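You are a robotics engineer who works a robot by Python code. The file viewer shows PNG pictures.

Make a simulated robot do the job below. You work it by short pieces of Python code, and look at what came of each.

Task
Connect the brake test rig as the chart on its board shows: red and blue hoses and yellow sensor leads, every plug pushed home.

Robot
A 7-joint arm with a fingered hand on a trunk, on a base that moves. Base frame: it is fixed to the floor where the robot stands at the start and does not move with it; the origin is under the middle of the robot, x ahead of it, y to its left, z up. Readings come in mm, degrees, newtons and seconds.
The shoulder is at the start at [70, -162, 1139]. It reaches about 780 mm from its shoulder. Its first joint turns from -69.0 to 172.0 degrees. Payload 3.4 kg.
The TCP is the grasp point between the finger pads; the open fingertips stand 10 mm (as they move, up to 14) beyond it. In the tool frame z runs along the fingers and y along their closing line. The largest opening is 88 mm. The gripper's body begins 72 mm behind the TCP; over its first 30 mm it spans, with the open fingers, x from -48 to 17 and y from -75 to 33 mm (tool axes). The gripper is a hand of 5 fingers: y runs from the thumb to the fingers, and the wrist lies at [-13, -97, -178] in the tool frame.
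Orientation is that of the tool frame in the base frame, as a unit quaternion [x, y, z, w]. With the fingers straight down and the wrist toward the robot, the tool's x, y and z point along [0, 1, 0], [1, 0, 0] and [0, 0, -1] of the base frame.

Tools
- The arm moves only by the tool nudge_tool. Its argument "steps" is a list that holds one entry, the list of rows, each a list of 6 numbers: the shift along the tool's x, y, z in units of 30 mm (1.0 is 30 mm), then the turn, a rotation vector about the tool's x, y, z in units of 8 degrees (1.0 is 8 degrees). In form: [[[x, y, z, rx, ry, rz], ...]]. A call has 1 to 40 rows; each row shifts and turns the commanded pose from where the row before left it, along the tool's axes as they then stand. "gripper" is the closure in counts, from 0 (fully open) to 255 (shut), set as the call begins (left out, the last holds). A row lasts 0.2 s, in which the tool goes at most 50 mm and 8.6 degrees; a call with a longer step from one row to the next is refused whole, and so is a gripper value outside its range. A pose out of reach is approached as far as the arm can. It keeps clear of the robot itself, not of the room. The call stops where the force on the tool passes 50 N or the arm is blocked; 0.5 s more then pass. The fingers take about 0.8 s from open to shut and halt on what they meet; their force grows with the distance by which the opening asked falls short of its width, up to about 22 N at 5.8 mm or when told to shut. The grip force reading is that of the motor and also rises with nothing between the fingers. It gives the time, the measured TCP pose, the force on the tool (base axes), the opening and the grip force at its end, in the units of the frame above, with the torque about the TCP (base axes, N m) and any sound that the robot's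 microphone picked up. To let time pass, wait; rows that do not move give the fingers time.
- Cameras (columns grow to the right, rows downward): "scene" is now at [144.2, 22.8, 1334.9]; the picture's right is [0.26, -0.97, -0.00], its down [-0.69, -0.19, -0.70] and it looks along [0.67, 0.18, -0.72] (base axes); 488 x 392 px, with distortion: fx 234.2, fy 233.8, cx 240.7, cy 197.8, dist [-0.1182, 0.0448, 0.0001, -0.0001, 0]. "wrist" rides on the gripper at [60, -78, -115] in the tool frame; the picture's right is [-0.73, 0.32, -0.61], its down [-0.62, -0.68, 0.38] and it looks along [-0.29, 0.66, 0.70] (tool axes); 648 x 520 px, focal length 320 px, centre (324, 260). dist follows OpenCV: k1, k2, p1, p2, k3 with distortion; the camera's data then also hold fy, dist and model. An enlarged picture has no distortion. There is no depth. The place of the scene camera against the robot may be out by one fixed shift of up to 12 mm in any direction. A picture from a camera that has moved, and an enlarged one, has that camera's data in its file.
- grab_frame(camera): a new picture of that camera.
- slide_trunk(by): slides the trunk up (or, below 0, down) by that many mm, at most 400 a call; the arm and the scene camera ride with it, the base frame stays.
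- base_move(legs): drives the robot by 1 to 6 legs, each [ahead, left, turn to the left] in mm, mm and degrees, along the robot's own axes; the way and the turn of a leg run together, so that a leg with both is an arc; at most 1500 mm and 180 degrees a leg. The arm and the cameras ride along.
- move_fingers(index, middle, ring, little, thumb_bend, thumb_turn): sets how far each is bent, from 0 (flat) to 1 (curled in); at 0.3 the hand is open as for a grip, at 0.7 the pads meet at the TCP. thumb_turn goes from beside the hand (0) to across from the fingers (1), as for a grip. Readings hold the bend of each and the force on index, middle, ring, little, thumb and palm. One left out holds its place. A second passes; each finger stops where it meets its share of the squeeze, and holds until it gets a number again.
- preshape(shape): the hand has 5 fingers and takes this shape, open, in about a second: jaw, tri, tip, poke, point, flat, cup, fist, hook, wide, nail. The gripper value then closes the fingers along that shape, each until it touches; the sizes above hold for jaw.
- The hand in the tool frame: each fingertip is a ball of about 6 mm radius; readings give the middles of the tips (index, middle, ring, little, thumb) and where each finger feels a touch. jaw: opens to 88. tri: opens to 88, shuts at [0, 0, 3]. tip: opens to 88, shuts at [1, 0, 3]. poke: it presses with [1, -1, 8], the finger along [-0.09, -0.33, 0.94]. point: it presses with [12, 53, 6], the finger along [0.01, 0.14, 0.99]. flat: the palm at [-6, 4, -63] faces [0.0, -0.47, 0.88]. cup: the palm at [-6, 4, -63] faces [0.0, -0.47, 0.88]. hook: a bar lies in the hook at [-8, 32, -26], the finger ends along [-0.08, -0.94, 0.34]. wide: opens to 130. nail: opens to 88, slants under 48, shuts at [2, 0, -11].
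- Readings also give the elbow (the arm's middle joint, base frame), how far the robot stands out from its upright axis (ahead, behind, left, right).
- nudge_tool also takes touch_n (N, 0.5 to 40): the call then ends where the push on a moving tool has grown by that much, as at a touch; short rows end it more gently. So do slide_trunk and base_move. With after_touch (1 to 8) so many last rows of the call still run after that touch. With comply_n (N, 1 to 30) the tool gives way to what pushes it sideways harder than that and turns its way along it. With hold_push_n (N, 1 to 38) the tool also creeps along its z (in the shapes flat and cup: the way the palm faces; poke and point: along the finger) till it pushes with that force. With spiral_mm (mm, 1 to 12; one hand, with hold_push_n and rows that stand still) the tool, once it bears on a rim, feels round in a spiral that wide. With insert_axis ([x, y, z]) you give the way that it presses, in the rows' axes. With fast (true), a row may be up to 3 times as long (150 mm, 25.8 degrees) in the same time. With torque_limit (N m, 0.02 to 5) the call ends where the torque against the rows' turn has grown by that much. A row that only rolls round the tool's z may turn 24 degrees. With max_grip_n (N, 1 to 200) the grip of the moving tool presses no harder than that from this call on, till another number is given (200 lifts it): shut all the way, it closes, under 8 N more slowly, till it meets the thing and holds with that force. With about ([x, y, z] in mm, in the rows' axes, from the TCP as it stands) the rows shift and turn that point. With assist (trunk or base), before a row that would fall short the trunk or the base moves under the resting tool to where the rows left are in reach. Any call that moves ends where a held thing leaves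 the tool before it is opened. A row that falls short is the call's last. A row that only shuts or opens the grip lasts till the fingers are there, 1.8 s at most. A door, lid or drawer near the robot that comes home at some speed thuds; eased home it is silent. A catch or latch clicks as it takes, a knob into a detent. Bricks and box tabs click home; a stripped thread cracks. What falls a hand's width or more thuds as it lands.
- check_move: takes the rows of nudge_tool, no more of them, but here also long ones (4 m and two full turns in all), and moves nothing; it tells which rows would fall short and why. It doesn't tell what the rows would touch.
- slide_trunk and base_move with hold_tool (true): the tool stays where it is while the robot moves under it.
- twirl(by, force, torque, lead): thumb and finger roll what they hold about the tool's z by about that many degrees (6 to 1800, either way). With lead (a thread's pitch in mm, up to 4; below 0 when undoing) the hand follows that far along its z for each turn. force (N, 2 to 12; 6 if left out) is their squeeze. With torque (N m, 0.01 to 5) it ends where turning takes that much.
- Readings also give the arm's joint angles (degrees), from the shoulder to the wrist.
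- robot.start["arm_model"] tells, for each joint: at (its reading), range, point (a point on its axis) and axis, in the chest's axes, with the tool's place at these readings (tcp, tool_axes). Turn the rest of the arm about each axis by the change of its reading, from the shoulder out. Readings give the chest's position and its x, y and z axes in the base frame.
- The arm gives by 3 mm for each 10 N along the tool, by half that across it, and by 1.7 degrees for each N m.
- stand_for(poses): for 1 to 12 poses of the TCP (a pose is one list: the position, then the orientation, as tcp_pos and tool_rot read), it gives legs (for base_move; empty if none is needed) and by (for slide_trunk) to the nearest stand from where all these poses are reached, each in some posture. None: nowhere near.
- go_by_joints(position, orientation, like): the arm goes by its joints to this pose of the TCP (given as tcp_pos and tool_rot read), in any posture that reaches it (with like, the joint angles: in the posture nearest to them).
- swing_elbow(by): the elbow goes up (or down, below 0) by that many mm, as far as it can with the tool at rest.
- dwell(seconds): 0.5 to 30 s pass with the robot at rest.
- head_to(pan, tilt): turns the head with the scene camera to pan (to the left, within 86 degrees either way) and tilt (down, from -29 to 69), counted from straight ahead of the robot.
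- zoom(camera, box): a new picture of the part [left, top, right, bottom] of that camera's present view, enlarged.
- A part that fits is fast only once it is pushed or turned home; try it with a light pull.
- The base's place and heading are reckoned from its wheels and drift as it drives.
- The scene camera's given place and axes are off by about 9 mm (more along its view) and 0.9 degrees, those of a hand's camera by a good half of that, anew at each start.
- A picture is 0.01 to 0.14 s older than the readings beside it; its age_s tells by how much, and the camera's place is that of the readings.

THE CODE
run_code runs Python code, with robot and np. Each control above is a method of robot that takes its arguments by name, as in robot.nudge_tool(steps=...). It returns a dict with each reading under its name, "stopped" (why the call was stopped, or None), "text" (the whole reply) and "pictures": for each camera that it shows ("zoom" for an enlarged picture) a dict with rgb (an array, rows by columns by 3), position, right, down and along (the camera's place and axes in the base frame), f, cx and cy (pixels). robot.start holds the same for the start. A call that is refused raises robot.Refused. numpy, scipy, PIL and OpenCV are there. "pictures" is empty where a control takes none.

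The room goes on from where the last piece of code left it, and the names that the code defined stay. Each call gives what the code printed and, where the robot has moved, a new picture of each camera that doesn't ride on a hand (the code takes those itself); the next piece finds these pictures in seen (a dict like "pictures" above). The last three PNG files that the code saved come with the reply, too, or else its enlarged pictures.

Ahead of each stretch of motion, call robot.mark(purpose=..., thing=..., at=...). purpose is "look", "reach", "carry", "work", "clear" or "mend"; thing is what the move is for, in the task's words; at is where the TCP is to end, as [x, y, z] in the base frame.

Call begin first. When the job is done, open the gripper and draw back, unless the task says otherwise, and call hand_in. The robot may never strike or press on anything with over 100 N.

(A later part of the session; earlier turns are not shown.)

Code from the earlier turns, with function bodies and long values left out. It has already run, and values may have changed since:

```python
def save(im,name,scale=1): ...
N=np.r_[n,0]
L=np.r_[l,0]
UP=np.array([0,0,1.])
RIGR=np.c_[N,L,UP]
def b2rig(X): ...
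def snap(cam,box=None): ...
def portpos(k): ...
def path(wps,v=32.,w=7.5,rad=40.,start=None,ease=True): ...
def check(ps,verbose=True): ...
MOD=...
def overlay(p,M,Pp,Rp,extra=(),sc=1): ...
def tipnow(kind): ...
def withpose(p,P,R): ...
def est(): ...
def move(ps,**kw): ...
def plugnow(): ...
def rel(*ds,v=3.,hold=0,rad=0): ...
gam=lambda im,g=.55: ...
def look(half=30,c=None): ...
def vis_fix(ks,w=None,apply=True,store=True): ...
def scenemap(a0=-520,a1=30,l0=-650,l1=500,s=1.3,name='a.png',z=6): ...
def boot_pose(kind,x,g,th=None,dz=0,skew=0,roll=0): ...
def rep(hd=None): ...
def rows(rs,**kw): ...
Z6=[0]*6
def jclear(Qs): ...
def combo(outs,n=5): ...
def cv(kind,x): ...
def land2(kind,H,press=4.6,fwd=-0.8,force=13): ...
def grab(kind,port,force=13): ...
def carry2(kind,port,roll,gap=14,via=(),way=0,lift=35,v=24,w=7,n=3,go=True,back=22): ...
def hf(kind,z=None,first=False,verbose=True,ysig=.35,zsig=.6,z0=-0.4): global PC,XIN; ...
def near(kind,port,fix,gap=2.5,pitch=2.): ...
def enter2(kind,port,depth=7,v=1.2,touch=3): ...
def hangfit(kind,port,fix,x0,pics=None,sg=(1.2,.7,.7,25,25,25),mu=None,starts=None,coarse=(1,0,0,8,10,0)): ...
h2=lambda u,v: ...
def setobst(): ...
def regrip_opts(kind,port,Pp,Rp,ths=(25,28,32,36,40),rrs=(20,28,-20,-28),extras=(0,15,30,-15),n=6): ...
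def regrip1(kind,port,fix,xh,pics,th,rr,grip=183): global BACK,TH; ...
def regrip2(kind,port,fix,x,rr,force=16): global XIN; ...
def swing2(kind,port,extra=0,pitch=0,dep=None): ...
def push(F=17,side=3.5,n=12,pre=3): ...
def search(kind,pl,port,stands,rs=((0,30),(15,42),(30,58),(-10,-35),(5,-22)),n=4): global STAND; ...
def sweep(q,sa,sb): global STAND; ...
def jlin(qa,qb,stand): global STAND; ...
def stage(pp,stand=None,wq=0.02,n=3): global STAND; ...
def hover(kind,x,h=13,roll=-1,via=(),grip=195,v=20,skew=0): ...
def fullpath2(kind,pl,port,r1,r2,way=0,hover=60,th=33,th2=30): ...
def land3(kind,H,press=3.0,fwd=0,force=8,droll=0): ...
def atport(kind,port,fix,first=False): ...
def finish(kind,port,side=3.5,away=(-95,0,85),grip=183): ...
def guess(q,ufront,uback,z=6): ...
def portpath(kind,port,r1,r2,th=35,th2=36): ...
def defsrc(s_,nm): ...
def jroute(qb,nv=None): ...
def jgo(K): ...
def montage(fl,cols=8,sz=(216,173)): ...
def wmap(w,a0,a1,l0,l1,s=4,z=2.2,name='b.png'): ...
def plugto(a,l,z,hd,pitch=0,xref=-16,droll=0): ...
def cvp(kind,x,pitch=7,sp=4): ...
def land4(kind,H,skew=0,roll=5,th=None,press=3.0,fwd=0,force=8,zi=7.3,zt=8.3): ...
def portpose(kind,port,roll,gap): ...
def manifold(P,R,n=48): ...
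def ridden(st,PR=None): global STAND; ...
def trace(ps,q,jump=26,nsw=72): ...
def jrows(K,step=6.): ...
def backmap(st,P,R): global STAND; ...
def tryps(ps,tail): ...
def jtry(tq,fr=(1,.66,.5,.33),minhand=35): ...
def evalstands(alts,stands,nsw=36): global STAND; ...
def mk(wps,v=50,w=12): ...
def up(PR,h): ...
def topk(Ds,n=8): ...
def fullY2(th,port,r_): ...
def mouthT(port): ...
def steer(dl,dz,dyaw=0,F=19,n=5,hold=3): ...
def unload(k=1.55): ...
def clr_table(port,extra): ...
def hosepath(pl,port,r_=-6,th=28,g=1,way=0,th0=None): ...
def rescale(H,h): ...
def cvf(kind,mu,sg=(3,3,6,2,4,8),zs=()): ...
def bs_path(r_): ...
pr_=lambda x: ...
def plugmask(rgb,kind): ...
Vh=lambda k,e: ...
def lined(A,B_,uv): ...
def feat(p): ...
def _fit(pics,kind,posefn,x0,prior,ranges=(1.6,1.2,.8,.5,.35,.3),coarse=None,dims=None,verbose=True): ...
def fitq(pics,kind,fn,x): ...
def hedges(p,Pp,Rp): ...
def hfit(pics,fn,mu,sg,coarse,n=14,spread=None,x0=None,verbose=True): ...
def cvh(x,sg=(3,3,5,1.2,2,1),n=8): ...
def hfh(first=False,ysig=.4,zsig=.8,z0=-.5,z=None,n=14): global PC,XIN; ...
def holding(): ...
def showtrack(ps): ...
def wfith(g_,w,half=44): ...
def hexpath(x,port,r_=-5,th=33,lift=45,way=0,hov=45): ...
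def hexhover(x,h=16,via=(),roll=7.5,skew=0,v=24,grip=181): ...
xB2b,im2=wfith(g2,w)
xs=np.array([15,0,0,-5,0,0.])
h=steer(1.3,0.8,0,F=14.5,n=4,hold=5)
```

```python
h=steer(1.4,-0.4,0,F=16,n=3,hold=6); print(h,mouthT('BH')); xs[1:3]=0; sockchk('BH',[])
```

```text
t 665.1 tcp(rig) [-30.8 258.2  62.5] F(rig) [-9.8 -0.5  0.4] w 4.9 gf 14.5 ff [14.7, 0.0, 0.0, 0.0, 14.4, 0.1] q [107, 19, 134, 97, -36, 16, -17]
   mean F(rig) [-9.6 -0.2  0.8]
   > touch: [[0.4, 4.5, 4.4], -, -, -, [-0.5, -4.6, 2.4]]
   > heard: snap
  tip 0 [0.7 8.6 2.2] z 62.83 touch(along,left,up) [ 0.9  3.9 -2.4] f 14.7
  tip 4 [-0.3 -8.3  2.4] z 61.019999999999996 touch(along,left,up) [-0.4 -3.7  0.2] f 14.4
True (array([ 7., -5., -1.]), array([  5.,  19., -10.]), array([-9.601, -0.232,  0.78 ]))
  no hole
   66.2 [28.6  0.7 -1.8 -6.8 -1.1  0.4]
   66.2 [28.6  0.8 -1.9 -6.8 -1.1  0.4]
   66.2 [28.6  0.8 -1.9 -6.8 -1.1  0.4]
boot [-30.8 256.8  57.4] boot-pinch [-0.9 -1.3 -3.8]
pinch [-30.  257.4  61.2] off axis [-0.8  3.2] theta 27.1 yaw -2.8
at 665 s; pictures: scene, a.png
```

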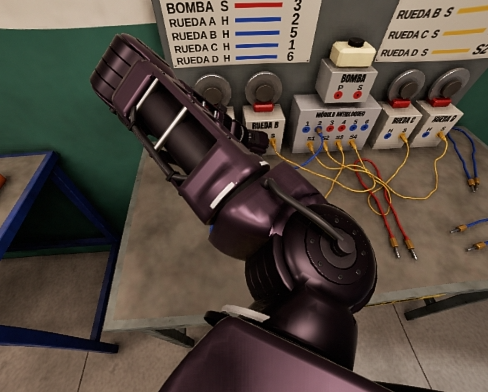

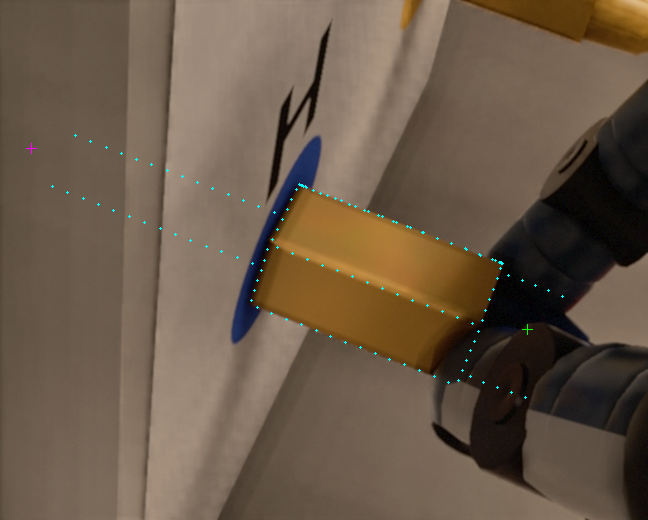

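```python
h=steer(0,0,0,F=14,n=1,hold=2); print(mouthT('BH'))
ok=finish('h','BH',side=0.5,away=(-140,-50,95),grip=186); print(ok)
w=withpose(snap('wrist'),*est()); wmap(w,-480,0,-160,360,s=2)
```

```text
t 666.1 tcp(rig) [-31.5 259.2  64.3] F(rig) [-10.5  -0.9   1. ] w 5.1 gf 14.0 ff [15.0, 0.1, 0.1, 0.1, 14.0, 0.1] q [107, 20, 134, 97, -36, 16, -17]
   mean F(rig) [-10.7   0.    0.2]
   > touch: [[0.6, 4.6, 4.2], -, -, -, [-0.7, -5.4, 2.7]]
  tip 0 [0.7 8.6 2.2] z 63.68 touch(along,left,up) [ 1.   3.8 -2.1] f 15.0
  tip 4 [-0.3 -8.3  2.4] z 61.839999999999996 touch(along,left,up) [-0.4 -2.9 -0.2] f 14.0
(array([ 30., -25.,   7.]), array([30., 33.,  0.]), array([-10.657,   0.04 ,   0.15 ]))
t 667.4 tcp(rig) [-34.4 259.   62.5] F(rig) [ 5.9 -2.4  3. ] w 5.1 gf 13.6 ff [13.9, 0.1, 0.0, 0.0, 11.7, 0.0] q [106, 18, 133, 99, -36, 14, -16]
   mean F(rig) [ 5.6 -1.9  2.8]
   > touch: [[1.6, 5.2, 3.9], -, -, -, [0.9, -5.3, 3.0]]
PULL 5.6
11 rows; hand clearance 22.5 | every row is in reach
meas-plan [ 0.2  0.4 -0.3] 0.17 t 670.0 tcp(rig) [-173.7  209.6  157.4] F(rig) [0.1 0.2 0. ] w 25.4 gf 0.0 ff [0.0, 0.0, 0.0, 0.0, 0.0, 0.0] q [113, 1, 114, 140, -38, -14, -19]
True
at 670 s; pictures: scene, a.png, b.png
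```

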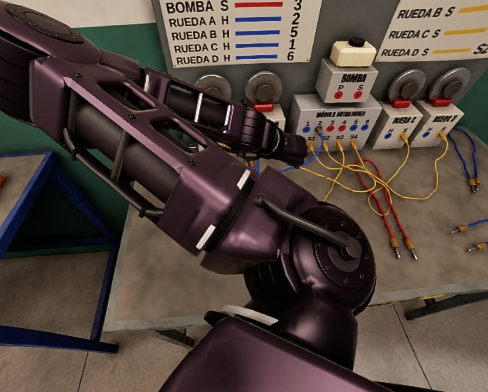

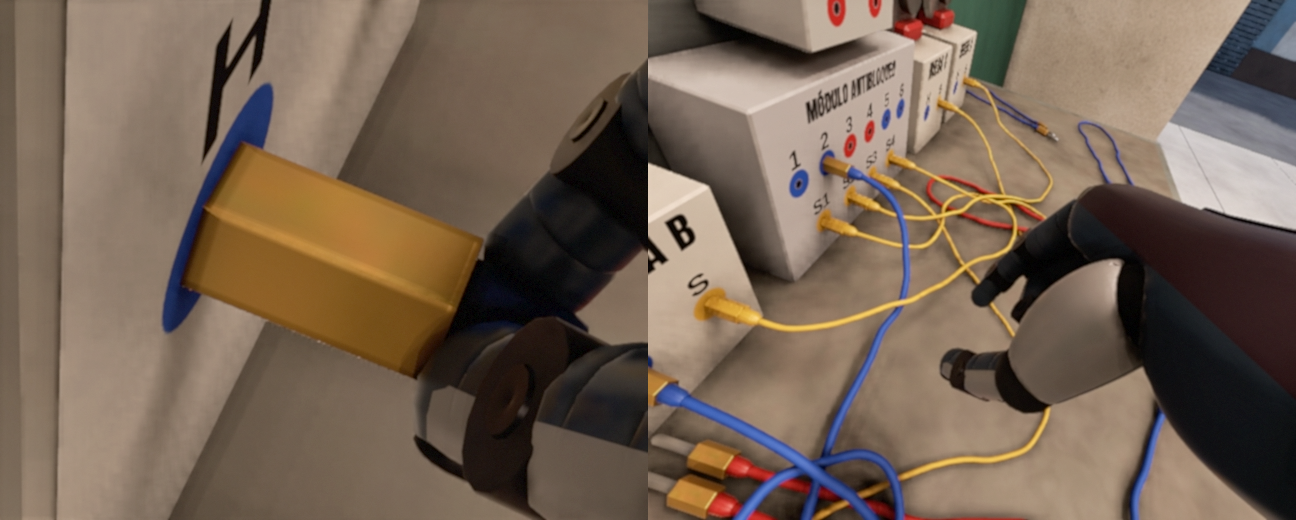

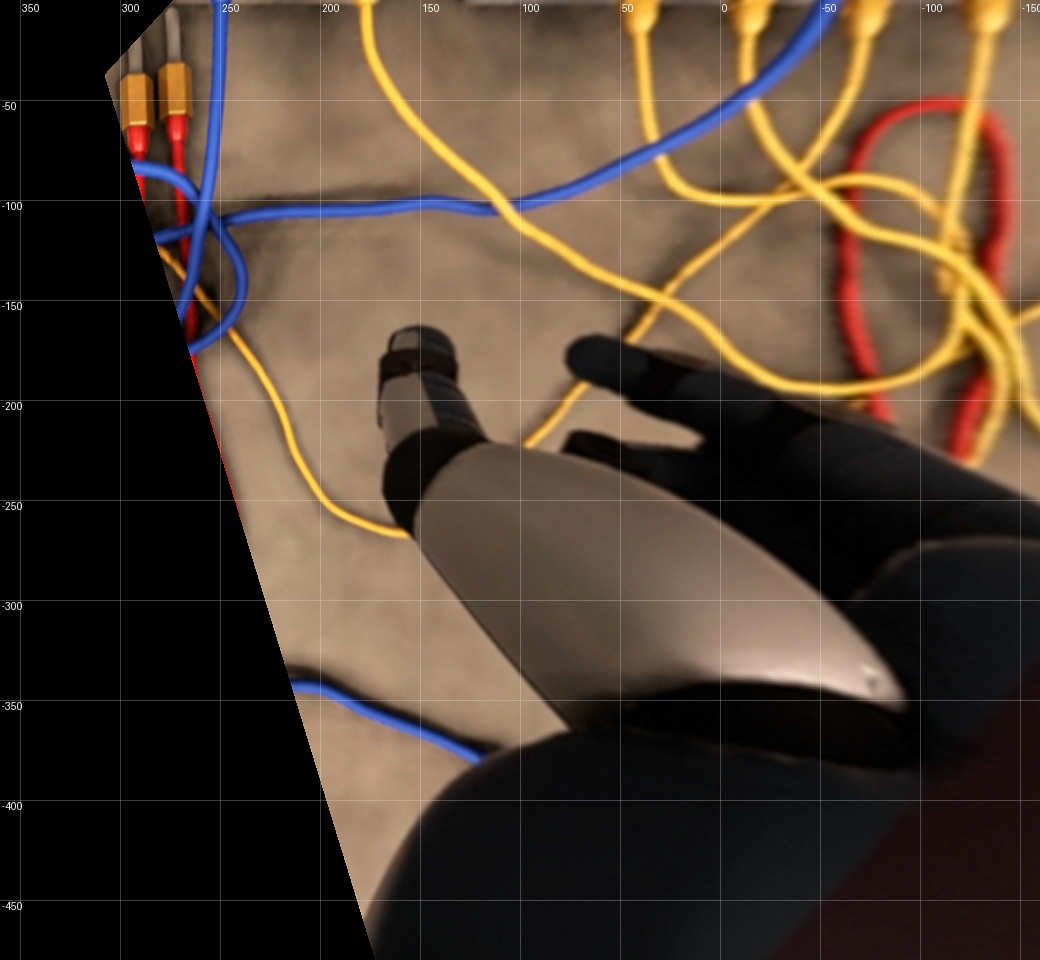

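```python
x=xB2b.copy(); x[0]-=5; x[1]-=12
pp=hosepath(x[:3],'5',r_=-5,th=32); res_=stage(pp,n=1)
Pg,Rg=boot_pose('h',x,1,roll=1.5); ps=path([(Pg+UP*90+L*20+N*40,Rg),(Pg+UP*36+N*10,Rg)],start=est(),v=28,rad=30); showtrack(ps+pp[1:])
if check(ps+[(Pg,Rg)]):
    robot.mark(purpose='reach',thing='second plug of the blue hose from RUEDA B H',at=Pg.tolist())
    move(ps); w=withpose(snap('wrist'),*est()); save(gam(w['rgb'],.8),'a.png')
```

```text
[117  46 117 127  27  37 -15] margin 17
    arm first {'hand': 76, 'elbow': 206, 'body': 177, 'dev': 74, 'len': 305, 'sink': 0} sweep (71, -684)
    base first sweep (159, -684) {'hand': 76, 'elbow': 206, 'body': 177, 'dev': 74, 'len': 305, 'sink': 0}
margin 5 [[108, -2, 112, 140, -60, -17, 7], [144, 39, 125, 126, -30, 45, 31], [127, 48, 119, 122, -9, 30, 7], [127, 63, 104, 83, -15, -12, -71]]
20 rows; hand clearance 9.3 | every row is in reach
meas-plan [ 0.2  1.9 -0.5] 0.34 t 674.9 tcp(rig) [-373.8  113.4   43.9] F(rig) [-0.8 -0.6 -0.3] w 25.4 gf 0.0 ff [0.0, 0.0, 0.0, 0.0, 0.0, 0.0] q [129, 54, 120, 123, 5, 33, 10]
at 675 s; pictures: scene, a.png
```

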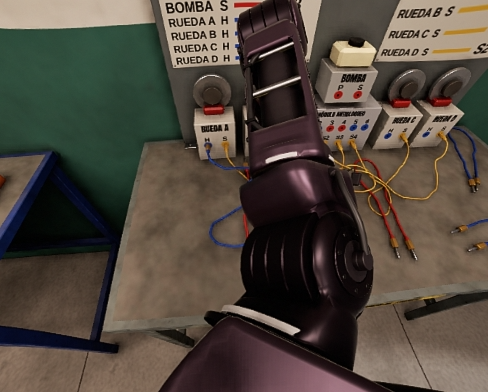

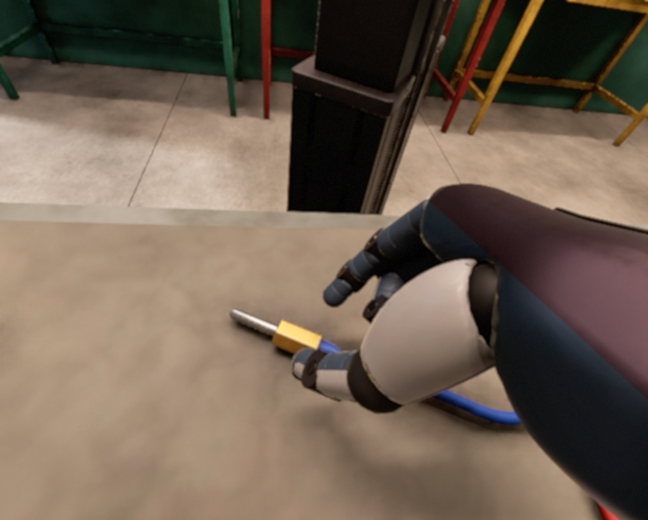

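```python
g_=pinguess(w,(230,313),(277,332)); print(g_); x,im=wfith(g_,w); xB2b=x; save(im,'b.png')
if np.abs(x[:2]-g_[:2]).max()<5:
    Pg,Rg=boot_pose('h',x,1,roll=1.5); ps=path([(Pg+UP*14,Rg)],start=est(),v=12)
    if check(ps+[(Pg,Rg)]): move(ps); H=cvh(x,sg=(3,3,5,.6,2,1))
```

```text
(np.float64(-386.22355378146517), np.float64(102.7556846528108), np.float64(-115.2766070341633))
   71.9 [-386.5  102.7 -115.5   -0.4    0.9   -0.3]
4 rows; hand clearance 9.6 | every row is in reach
meas-plan [-0.3 -0.9 -0.2] 0.39 t 675.7 tcp(rig) [-378.9  119.6   23. ] F(rig) [ 0.5 -0.5  0. ] w 25.4 gf 0.1 ff [0.0, 0.0, 0.0, 0.0, 0.0, 0.1] q [124, 56, 126, 122, 5, 31, 13]
   79.7 [-385.6  102.8 -115.7   -0.3    1.    -0.4]
boot - pinch (along,left,up) [ -0.78   1.22 -14.06] yaw -0.2
at 676 s; pictures: scene, b.png, a.png
```

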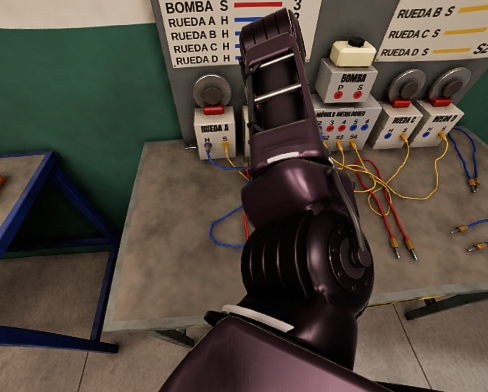

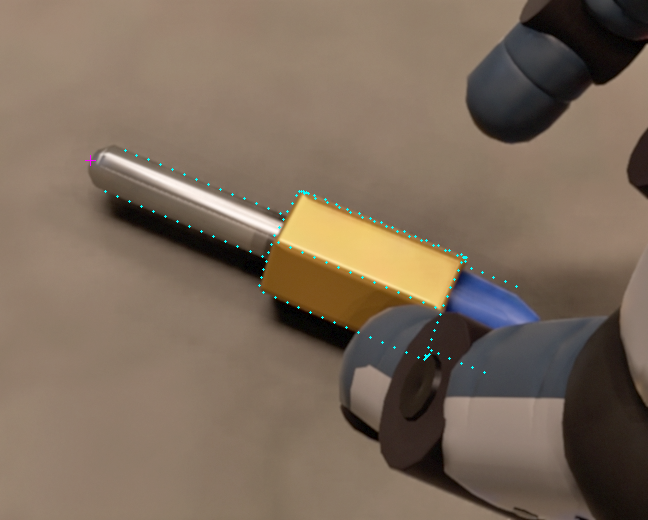

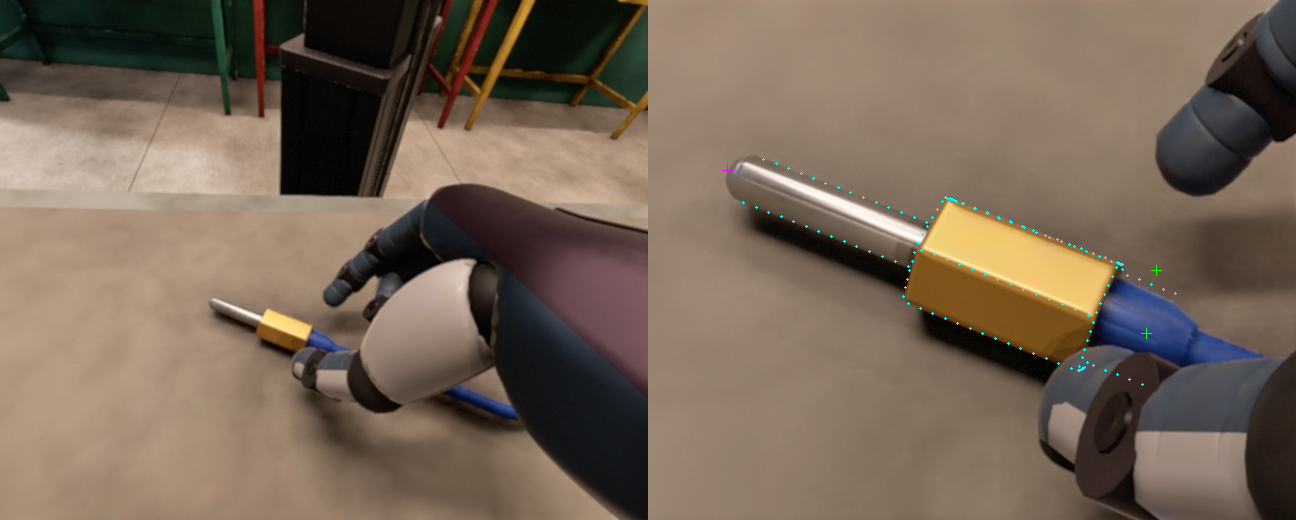

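```python
hv=RIGR@np.array([np.cos(np.radians(H['hd'])),np.sin(np.radians(H['hd'])),0]); H['B']=H['B']-hv*.8
pick(H,'5','blue hose plug to socket 5',roll=2.)
```

```text
6 rows; hand clearance 6.0 | every row is in reach
meas-plan [-1.2 -0.6  2.6] 0.39 t 677.4 tcp(rig) [-378.   120.7    7.5] F(rig) [ 0.1 -0.2  9.2] w 21.0 gf 0.0 ff [6.4, 0.0, 0.1, 0.0, 2.2, 0.0] q [122, 58, 130, 120, 5, 30, 15]
   mean F(rig) [-0.5  1.2  8.8]
   > touch: [[-3.3, 12.9, 8.6], -, -, -, [-2.4, -15.1, 8.7]]
  tip 0 [ 0.7 11.8  2.2] z 6.74 touch(along,left,up) [ 0.  -0.9 -7.6] f 6.4
  tip 4 [  0.4 -13.9   1.7] z 7.85 touch(along,left,up) [ 1.4  1.4 -7.4] f 2.2
t 678.8 tcp(rig) [-378.   121.3    8.2] F(rig) [-0.3  1.2  8.3] w 7.3 gf 10.3 ff [15.2, 0.1, 0.0, 0.0, 11.3, 0.0] q [122, 58, 130, 120, 5, 30, 15]
   mean F(rig) [-0.1  0.6 10.4]
   > touch: [[-0.5, 5.8, 6.3], -, -, -, [1.1, -6.7, 3.6]]
  tip 0 [2.3 8.1 2.9] z 7.09 touch(along,left,up) [-0.5  2.5 -4.3] f 15.2
  tip 4 [ 1.6 -9.4  1.4] z 8.59 touch(along,left,up) [ 0.7 -2.6 -2.2] f 11.3
t 680.3 tcp(rig) [-378.   121.    36.6] F(rig) [ 0.2  0.4 -1.3] w 6.8 gf 6.0 ff [5.3, 0.1, 0.0, 0.0, 5.1, 0.1] q [128, 54, 122, 124, 6, 32, 11]
   > touch: [[0.5, 4.6, 3.5], -, -, -, [0.9, -4.4, 4.0]]
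  tip 0 [1.5 9.1 2.6] z 36.529999999999994 touch(along,left,up) [-0.4  4.5 -1.1] f 5.3
  tip 4 [ 1.6 -9.4  1.4] z 38.279999999999994 touch(along,left,up) [ 0.8 -4.9 -2.8] f 5.1
   81.6 [ 0.5 -0.1 -1.2  1.2 -2.   2.7]
   76.7 [ 0.5  0.  -1.  -0.2  0.6  3.1]
plug axis [-0.42  -0.907  0.033] centre [-386.8  102.    34.6] in tool [16.3 -0.1 13.6]
  PC [0.95 0.2  3.22]
at 680 s; pictures: scene, a.png
```

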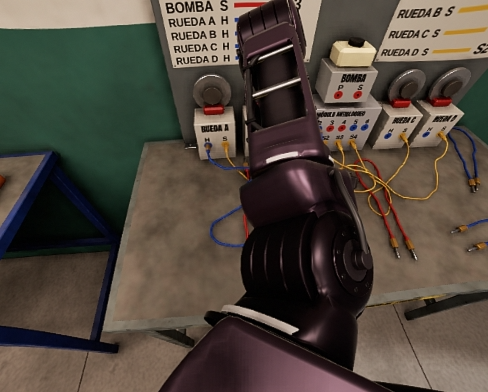

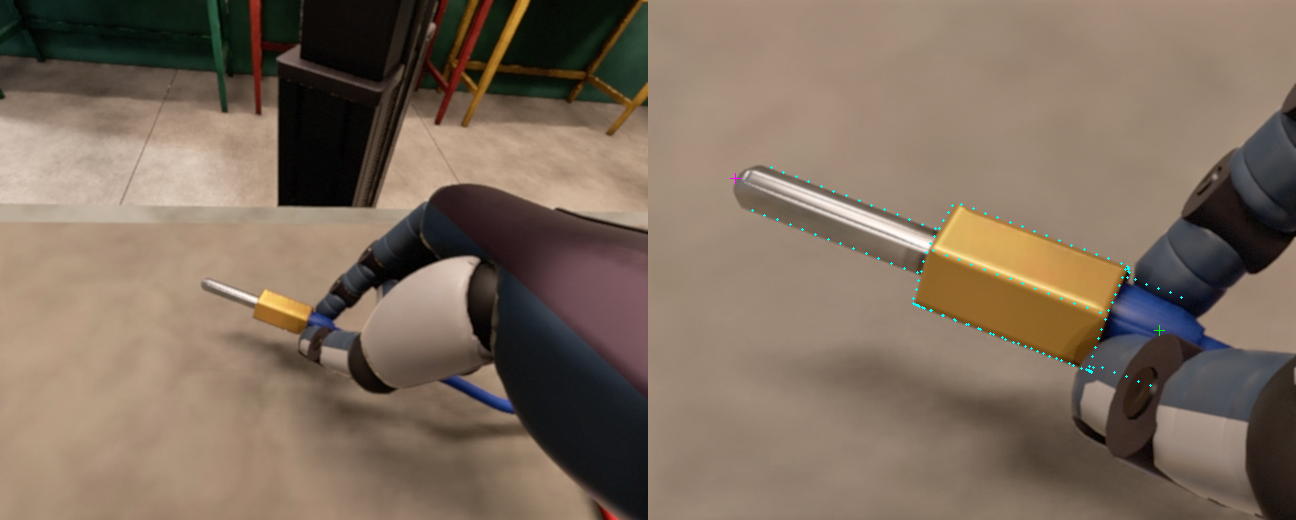

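```python
Pt,Rt=aimtip('5',13,yaw=0,pitch=3,roll=-5)
wp=[plugto(-375,60,70,-100),plugto(-305,-35,105,-72),plugto(-215,-80,120,-42),plugto(-135,-70,122,-12,droll=-4),(Pt-N*14+UP*8,Rt),(Pt,Rt)]
ps=path(wp,start=est(),v=20,w=5.5,rad=35); full=path(wp+[(Pt+N*45,Rt)],start=est(),v=25,w=8,ease=False)
check(full); showtrack(full)
if check(ps): move(ps); rep(); tipchk('5',['5','4','3','6'],z0=-1.2)
```

```text
20 rows; hand clearance 3.6 | every row is in reach
margin 18 [[117, 49, 120, 125, 23, 32, -13], [133, 51, 98, 120, -9, 17, -22], [134, 54, 92, 109, -17, -12, -55], [130, 61, 103, 83, -20, -5, -69]]
26 rows; hand clearance 38.2 | every row is in reach
meas-plan [1.1 2.5 0.9] 0.24 t 685.9 tcp(rig) [-73.9 -55.7 105. ] F(rig) [ 0.1 -0.4  0.6] w 5.2 gf 6.7 ff [5.1, 0.0, 0.0, 0.0, 5.1, 0.0] q [117, 56, 103, 96, -34, -19, -48]
   > touch: [[1.3, 4.7, 4.4], -, -, -, [1.4, -6.3, 3.9]]
  tip 0 [1.2 8.3 3. ] z 105.19 touch(along,left,up) [ 0.8  3.5 -1.5] f 5.1
  tip 4 [ 1.3 -9.2  2.8] z 103.82 touch(along,left,up) [ 0.5 -3.  -0.7] f 5.1
  hole 5 off(l,z) [-1.06 -0.46] r 3.7 43
  hole 4 off(l,z) [-0.96 -0.31] r 3.7 45
  hole 3 off(l,z) [-0.79 -0.15] r 3.71 44
  hole 6 off(l,z) [-1.04 -0.45] r 3.66 43
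  fix [0.12 0.81 0.12]
   67.9 [ 0.4 -0.2 -1.8 -3.3 -7.   1.2]
   61.1 [ 0.4 -0.1 -1.6 -4.7 -4.5  1.3]
plug axis [ 0.996 -0.074  0.044] centre [-53.  -57.5 102.2] in tool [16.9  1.  12.9]
  PC [ 1.18 -0.24  3.57]
tip-port [-11.62  -0.47   5.98] yaw -4.2 nose-up 2.5
at 686 s; pictures: scene, a.png
```

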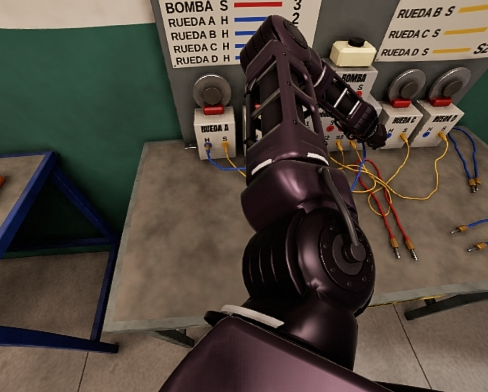

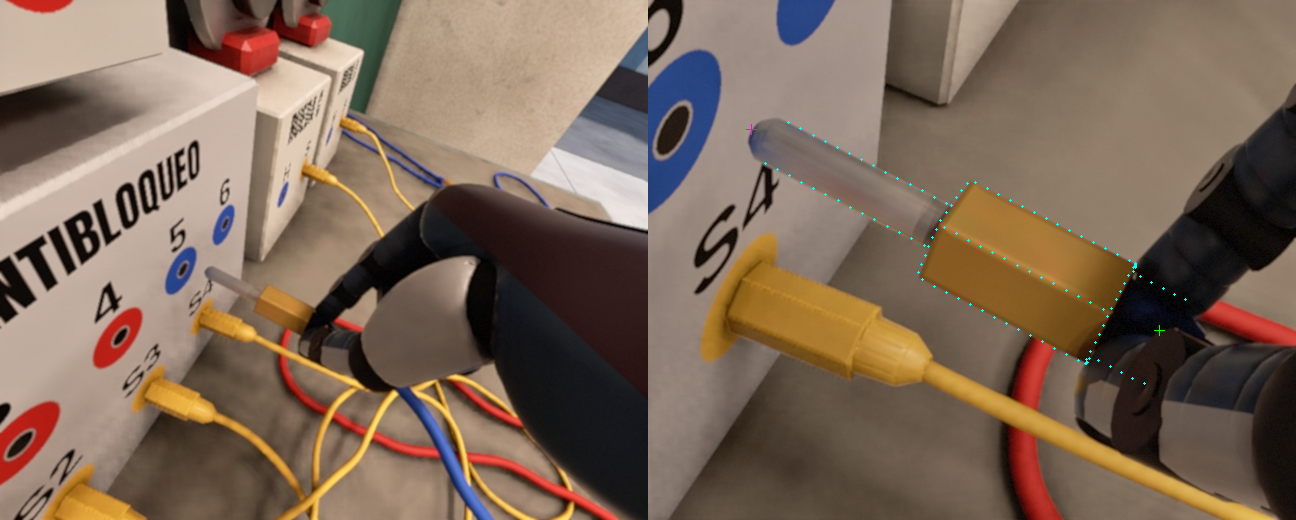

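```python
robot.mark(purpose='work',thing='push the blue hose plug into socket 5',at=(portpos('5')-N*32).tolist())
e=b2rig(portpos('5'))-tipnow('h'); move(rel((e[0]-6,e[1],e[2]),(e[0]-3,e[1],e[2]),v=3.5,hold=1)); e=tipchk('5',['5','4','3','6'],z0=-1.6)
w,z=look(20,portpos('5')-N*6); save(gam(overlay(z,MOD['h'],*plugnow(),extra=[portpos('5')]),.7),'b.png')
```

```text
meas-plan [-1.5 -1.5  0.7] 0.12 t 687.1 tcp(rig) [-66.9 -56.1 100.9] F(rig) [-0.1  0.1  0. ] w 5.2 gf 6.4 ff [5.1, 0.0, 0.0, 0.0, 5.2, 0.1] q [116, 57, 104, 94, -34, -18, -48]
   > touch: [[0.3, 5.1, 4.7], -, -, -, [1.3, -5.4, 3.6]]
  hole 5 off(l,z) [1.37 1.69] r 3.64 45
  hole 4 off(l,z) [0.97 1.86] r 3.66 44
  hole 3 off(l,z) [0.66 2.04] r 3.67 44
  hole 6 off(l,z) [1.84 1.72] r 3.62 43
  fix [-0.66 -0.5  -0.53]
   69.9 [ 0.6 -0.2 -1.9 -3.3 -6.7  1.4]
plug axis [ 0.996 -0.077  0.039] centre [-45.4 -58.1  95.6] in tool [16.8  1.1 13.2]
  PC [ 1.05 -0.14  3.67]
tip-port [-4.09 -1.23 -0.81] yaw -4.4 nose-up 2.3
at 687 s; pictures: scene, a.png, b.png
```

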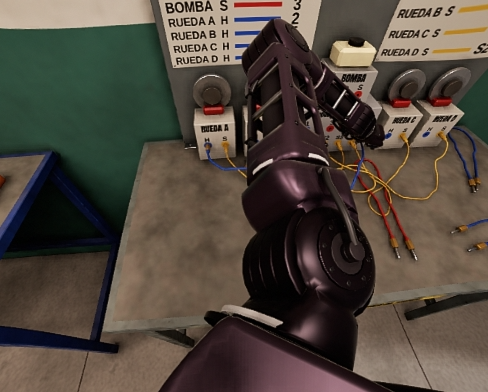

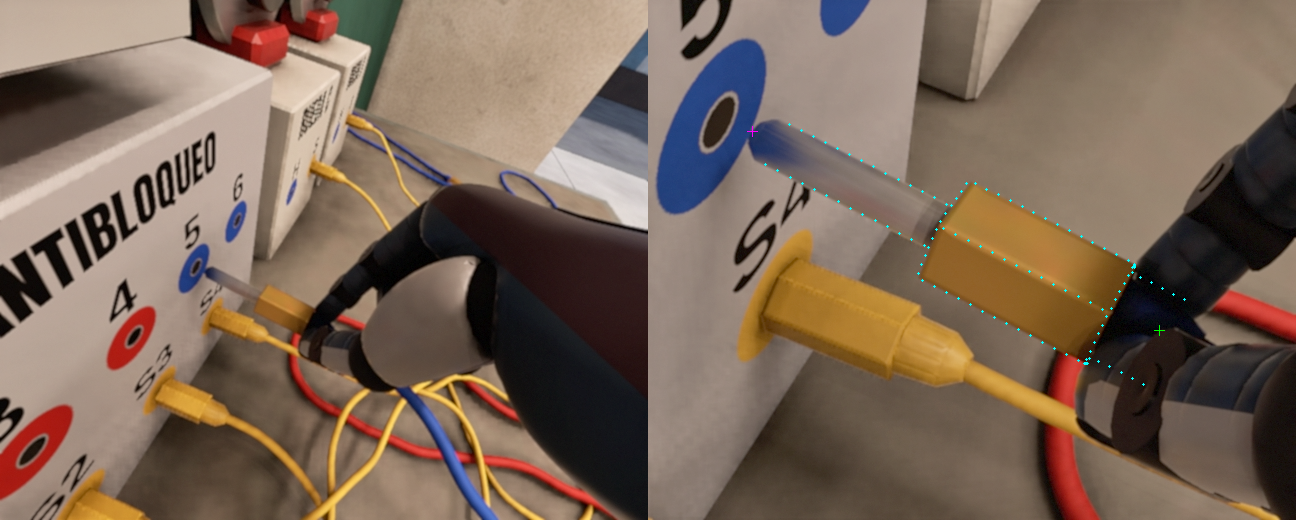

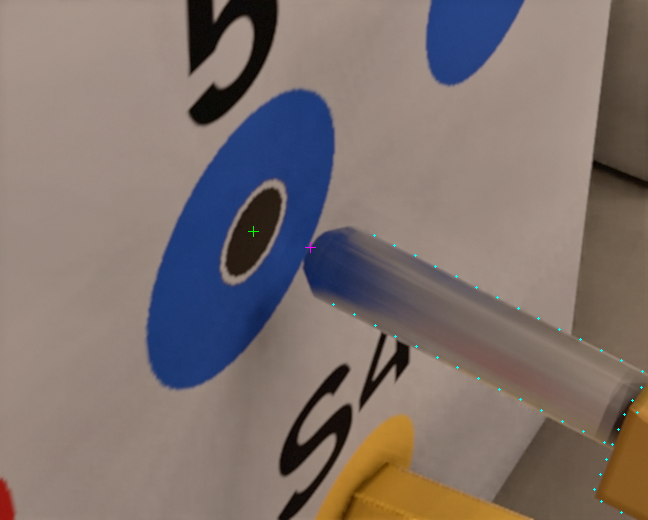

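```python
move(rel((1.8,1.0,.8),(7,0.8,.9),(11,-1.,1.9),(17,-2.8,2.6),v=1.8),touch_n=3.5); rep(); xs=np.array([10,0,0,-4,0,0.]); print(mouthT('5')); sockchk('5',['4','3','6'])
```

```text
STOPPED: stopped in row 11: the force on the tool changed by as much as was asked; the commanded pose now lies on the row's line, as far along as the tool got
meas-plan [-0.9 -2.1  0.3] 0.06 t 690.4 tcp(rig) [-50.9 -61.5 102.2] F(rig) [-2.5 -0.9 -0.5] w 6.9 gf 14.1 ff [12.2, 0.0, 0.0, 0.0, 12.5, 0.0] q [120, 59, 104, 89, -37, -13, -47]
   > touch: [[0.9, 3.6, 3.2], -, -, -, [0.4, -6.0, 3.0]]
  tip 0 [0.8 6.6 2.5] z 102.08 touch(along,left,up) [ 0.5  2.9 -0.8] f 12.2
  tip 4 [ 0.3 -9.   1.5] z 101.31 touch(along,left,up) [ 0.7 -3.1 -1. ] f 12.5
(array([ -3., -24.,  81.]), array([-7., 12., 40.]), array([-2.521, -0.857, -0.5  ]))
  hole 4 off(l,z) [-2.5  -2.11] r 3.75 41
  hole 3 off(l,z) [-1.72 -1.84] r 3.75 44
  hole 6 off(l,z) [-3.96 -2.36] r 3.71 35
  fix [0.74 1.64 0.03]
   70.5 [11.5 -0.  -1.6 -8.9  0.1  0.1]
   70.4 [11.5 -0.1 -1.5 -8.9  0.1  0.1]
   70.4 [11.5 -0.1 -1.5 -8.9  0.1  0.1]
boot [-48.  -60.   96.8] boot-pinch [ 0.1 -1.6 -4.1]
pinch [-48.1 -59.  101. ] off axis [1.1 2.9] theta 27.2 yaw -1.3
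at 690 s; pictures: scene, a.png
```

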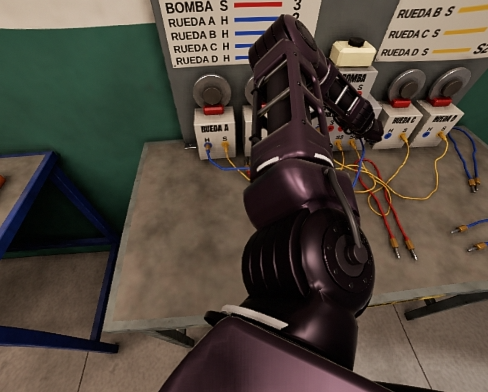

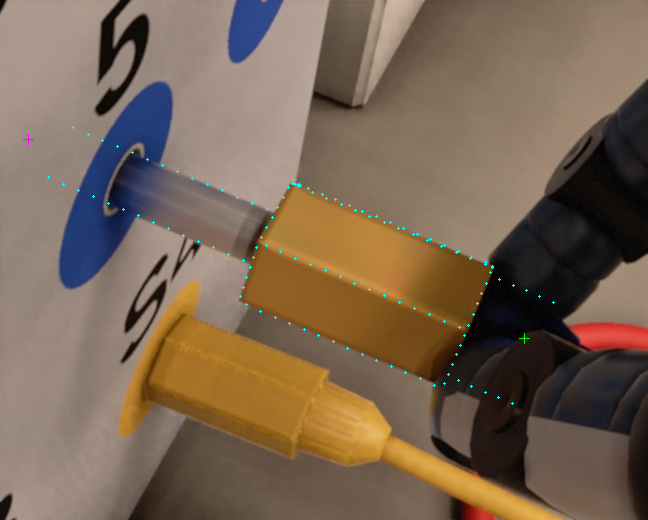

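```python
defsrc('''def regrip(port,dth=8,dyaw=-4,below=.6,droll=0,back=18.6,grip=196):
    P,R=est(); Pp,Rp=sockfn(port)(xs); B=Pp-Rp[:,0]*back
    Rn=rod(UP,np.radians(dyaw))@rod(L,-np.radians(dth))@rod(N,np.radians(droll))@R; Pn=B-UP*below-Rn@np.array([0.2,-1.,2.8])
    ps=[(P,R),(P,R)]+path([(Pn,Rn)],start=(P,R),v=3.5,w=4,ease=True)[1:]
    if not check(ps+[(Pn+N*(32-xs[0]),Rn)]): return False
    move(ps,gripper=grip); return True''','regrip')
if regrip('5'):
    w=withpose(snap('wrist'),*est()); vis_fix(['4','6'],w,store=False); xs,im=sockfit('5',xs,n=8); save(im,'a.png')
```

```text
6 rows; hand clearance 14.9 | every row is in reach
meas-plan [-1.1  0.5  0.6] 0.59 t 692.5 tcp(rig) [-51.9 -60.4  98.8] F(rig) [0.2 0.3 0.6] w 20.4 gf 0.2 ff [0.1, 0.0, 0.1, 0.1, 0.0, 0.0] q [108, 57, 109, 92, -24, -20, -45]
  hole 4 off(l,z) [-1.27 -0.03] r 3.69 41
  hole 6 off(l,z) [-2.07 -0.85] r 3.69 42
  fix [ 0.26  1.12 -0.12]
   77.1 [11.8 -0.  -2.4 -9.5  0.2 -0.1]
   77.1 [11.8 -0.  -2.4 -9.5  0.2 -0.1]
   77.1 [11.8  0.  -2.5 -9.5  0.2 -0.1]
boot [-47.7 -59.8  95.9] boot-pinch [ 1.9 -0.8  0.3]
at 692 s; pictures: scene, a.png
```

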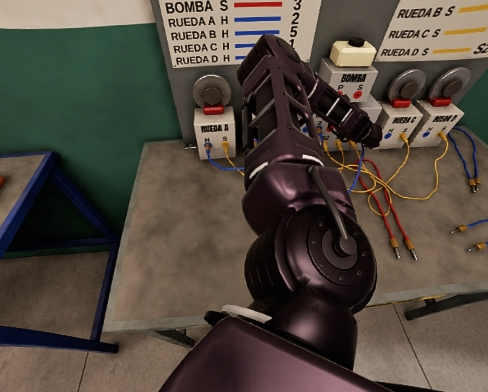

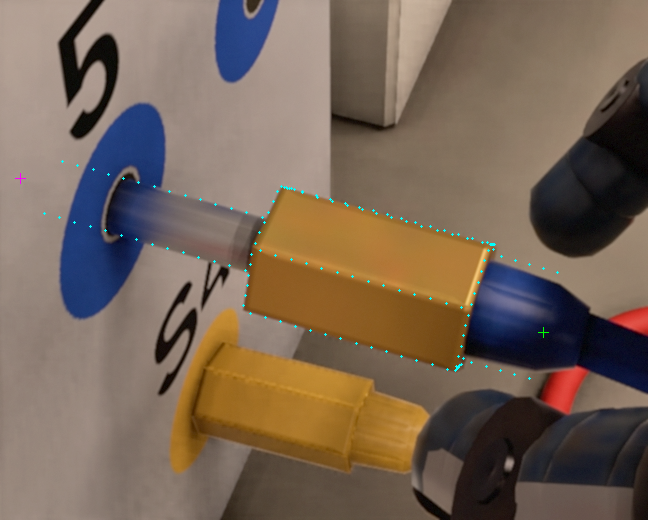

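```python
move(rel((1.2,-.3,-.5),v=3,hold=0)); rows([Z6]*3,gripper=255,max_grip_n=14); rep()
move(rel((1.2,.2,1.9),(7.5,.6,2.1),v=2.5),touch_n=7); print(mouthT('5'))
h=steer(1.6,0.,0,F=15.5,n=4,hold=5); print(h,mouthT('5')); xs[1:3]=0; sockchk('5',['4','6'])
```

```text
meas-plan [-0.3 -0.2 -0.1] 0.31 t 693.1 tcp(rig) [-49.8 -60.1  97.6] F(rig) [-0.   0.2  0. ] w 20.4 gf 0.1 ff [0.0, 0.1, 0.0, 0.0, 0.0, 0.0] q [108, 58, 110, 92, -24, -19, -45]
t 694.7 tcp(rig) [-50.9 -60.6  98.6] F(rig) [-0.6 -0.3 -0.9] w 7.3 gf 6.1 ff [5.3, 0.1, 0.1, 0.0, 4.7, 0.1] q [108, 58, 110, 91, -24, -19, -45]
   mean F(rig) [-0.4 -0.2 -0. ]
   > touch: [[1.9, 2.0, 1.5], -, -, -, [1.0, -7.7, 0.8]]
  tip 0 [2.1 4.7 1.9] z 99.06 touch(along,left,up) [-0.1  2.7 -0. ] f 5.3
  tip 4 [ -0.4 -12.3   2. ] z 96.08 touch(along,left,up) [ 0.  -4.5  2.2] f 4.7
meas-plan [-1.  -2.  -0.7] 0.14 t 695.9 tcp(rig) [-43.4 -62.9  98.9] F(rig) [-4.9  0.4 -1.7] w 5.9 gf 14.4 ff [12.6, 0.0, 0.0, 0.0, 11.9, 0.0] q [109, 58, 109, 90, -25, -17, -45]
   > touch: [[1.7, 1.7, 2.3], -, -, -, [-0.6, -8.4, 0.5]]
(array([ 12., -85., -28.]), array([10., -3.,  0.]), array([-4.866,  0.416, -1.7  ]))
t 698.0 tcp(rig) [-39.7 -60.9  98.7] F(rig) [-13.9   0.   -5.9] w 4.2 gf 14.0 ff [17.2, 0.0, 0.0, 0.1, 11.8, 0.0] q [109, 58, 110, 88, -25, -15, -44]
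   mean F(rig) [-12.9   0.2  -5.5]
   > touch: [[2.0, 2.7, 3.2], -, -, -, [0.2, -7.1, 1.2]]
  tip 0 [0.4 4.3 3.4] z 98.11999999999999 touch(along,left,up) [1.4 1.6 0.9] f 17.2
  tip 4 [ -2.2 -10.6   1.4] z 96.97 touch(along,left,up) [ 1.5 -3.5  1.8] f 11.8
False (array([ -24., -246.,  -62.]), array([-34., -11., -30.]), array([-12.907,   0.197,  -5.47 ]))
  hole 4 off(l,z) [-2.15 -2.69] r 3.77 42
  hole 6 off(l,z) [-3.78 -2.59] r 3.72 30
  fix [0.92 1.11 0.04]
   65.7 [ 18.8   1.    1.4 -10.   -0.2   0.1]
   65.7 [ 18.8   1.    1.4 -10.   -0.2   0.1]
   65.7 [ 18.8   1.    1.4 -10.   -0.2   0.1]
boot [-40.7 -61.   99.2] boot-pinch [-3.  -3.   2.4]
pinch [-37.8 -58.6  96.8] off axis [ 1.5 -1.2] theta 34.5 yaw -6.1
at 698 s; pictures: scene, a.png
```

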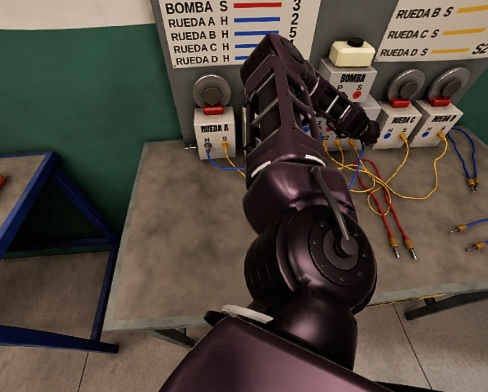

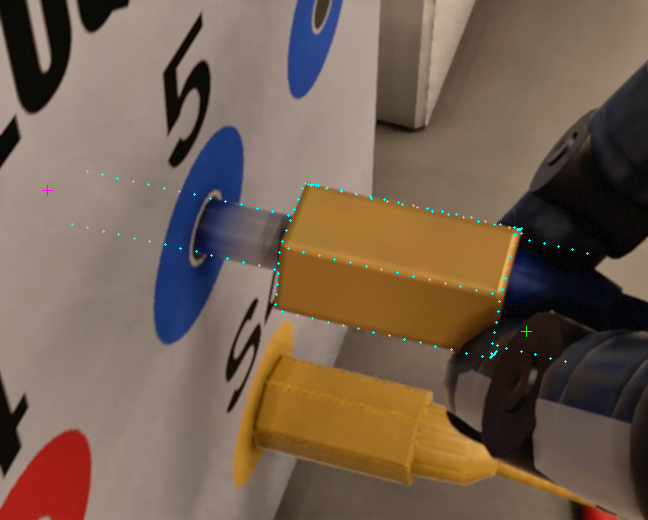

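```python
defsrc('''def home(port,F=15.5,it=4,dl0=0):
    for i in range(it):
        T,_,Fm=mouthT(port); dl=np.clip(-T[2]/85,-2.5,2.5)+(dl0 if i==0 else 0); dz=np.clip(T[1]/85,-3,3); print('steer',round(dl,1),round(dz,1))
        h=steer(dl,dz,0,F=F,n=3,hold=5)
        if h or min(rd['finger forces'][0],rd['finger forces'][4])<3 or rd.get('stopped'): break
    print(h,mouthT(port)); return h''','home')
h=home('5',it=3); xs[1:3]=0; sockchk('5',['4','6'])
```

```text
steer 0.6 -2.8
t 700.3 tcp(rig) [-30.3 -60.2  97.8] F(rig) [-8.8  0.3 -2.7] w 3.9 gf 13.6 ff [14.9, 0.1, 0.0, 0.0, 12.2, 0.1] q [109, 59, 111, 86, -25, -14, -44]
   mean F(rig) [-10.1  -0.3  -2.7]
   > touch: [[1.6, 4.1, 3.2], -, -, -, [1.8, -6.3, 1.1]]
  tip 0 [1.7 4.4 3. ] z 97.13 touch(along,left,up) [ 0.1  0.3 -0.2] f 14.9
  tip 4 [ 1.5 -7.3  1. ] z 97.64 touch(along,left,up) [ 0.2 -1.   0.2] f 12.2
steer -0.3 -0.8
t 702.0 tcp(rig) [-26.7 -61.9  96.3] F(rig) [-15.3   0.1  -1.1] w 2.3 gf 13.8 ff [21.6, 0.1, 0.0, 0.1, 12.8, 0.1] q [109, 59, 111, 84, -26, -12, -44]
   mean F(rig) [-13.3   0.   -2.1]
   > touch: [[2.1, 1.7, 2.1], -, -, -, [0.5, -7.4, 0.0]]
   > heard: snap
  tip 0 [2.2 2.8 3.1] z 96.81 touch(along,left,up) [-0.5  1.2  0.7] f 21.6
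  tip 4 [-0.5 -6.9  1.4] z 95.78999999999999 touch(along,left,up) [0.1 0.6 1.7] f 12.8
True (array([ 26., -39., -75.]), array([ 22.,   4., -50.]), array([-13.329,   0.024,  -2.08 ]))
  hole 4 off(l,z) [-0.06  1.48] r 3.63 40
  hole 6 off(l,z) [0.99 1.53] r 3.58 28
  fix [-0.37  0.54 -0.12]
   63.1 [ 29.9   1.3  -2.5 -60.1  -0.5   0. ]
   57.1 [29.  -2.4  3.8 -7.1 -0.3  0.2]
   57.1 [29.  -2.4  3.8 -7.  -0.3  0.2]
boot [-29.6 -61.2  96.8] boot-pinch [-4.3 -1.6  1.4]
pinch [-25.4 -60.2  95.4] off axis [-0.2 -2.6] theta 34.6 yaw -6.2
at 702 s; pictures: scene, a.png
```

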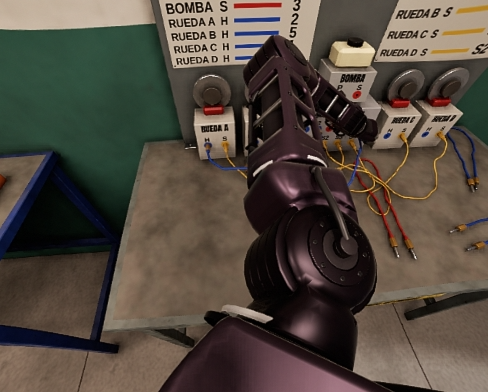

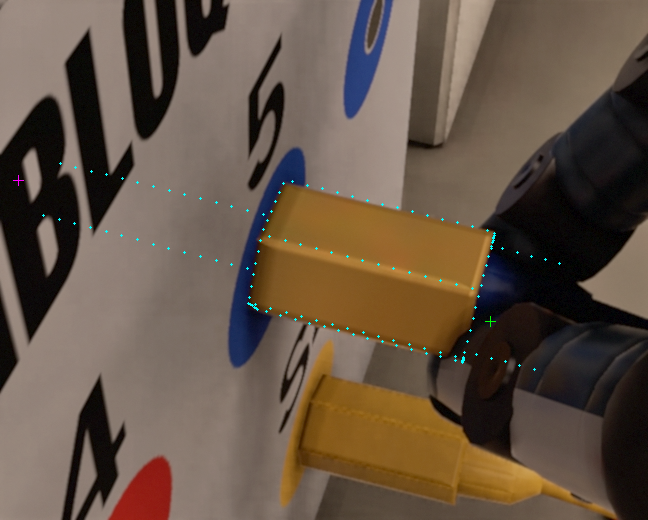

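```python
scenemap(a0=-520,a1=30,l0=100,l1=660,s=1.8,name='c.png')
ok=finish('h','5',side=0.5,away=(-110,20,80),grip=186); print(ok)
scenemap(a0=-520,a1=30,l0=-600,l1=660,s=1.1,name='b.png')
```

```text
t 703.3 tcp(rig) [-31.2 -60.4  96.5] F(rig) [ 3.5 -2.8 -2.9] w 2.3 gf 13.9 ff [12.3, 0.1, 0.0, 0.1, 9.7, 0.0] q [109, 58, 110, 87, -25, -15, -44]
   mean F(rig) [ 4.  -3.5 -3.1]
   > touch: [[1.8, 2.9, 0.2], -, -, -, [0.7, -6.2, -0.2]]
PULL 4.0
9 rows; hand clearance 14.7 | every row is in reach
meas-plan [-2.  -0.  -0.5] 0.13 t 705.6 tcp(rig) [-142.7  -40.1  176.2] F(rig) [-0.6 -0.2  0.2] w 23.2 gf 0.0 ff [0.1, 0.0, 0.0, 0.0, 0.1, 0.0] q [118, 47, 91, 119, -31, -38, -45]
True
at 706 s; pictures: scene, c.png, a.png, b.png
```

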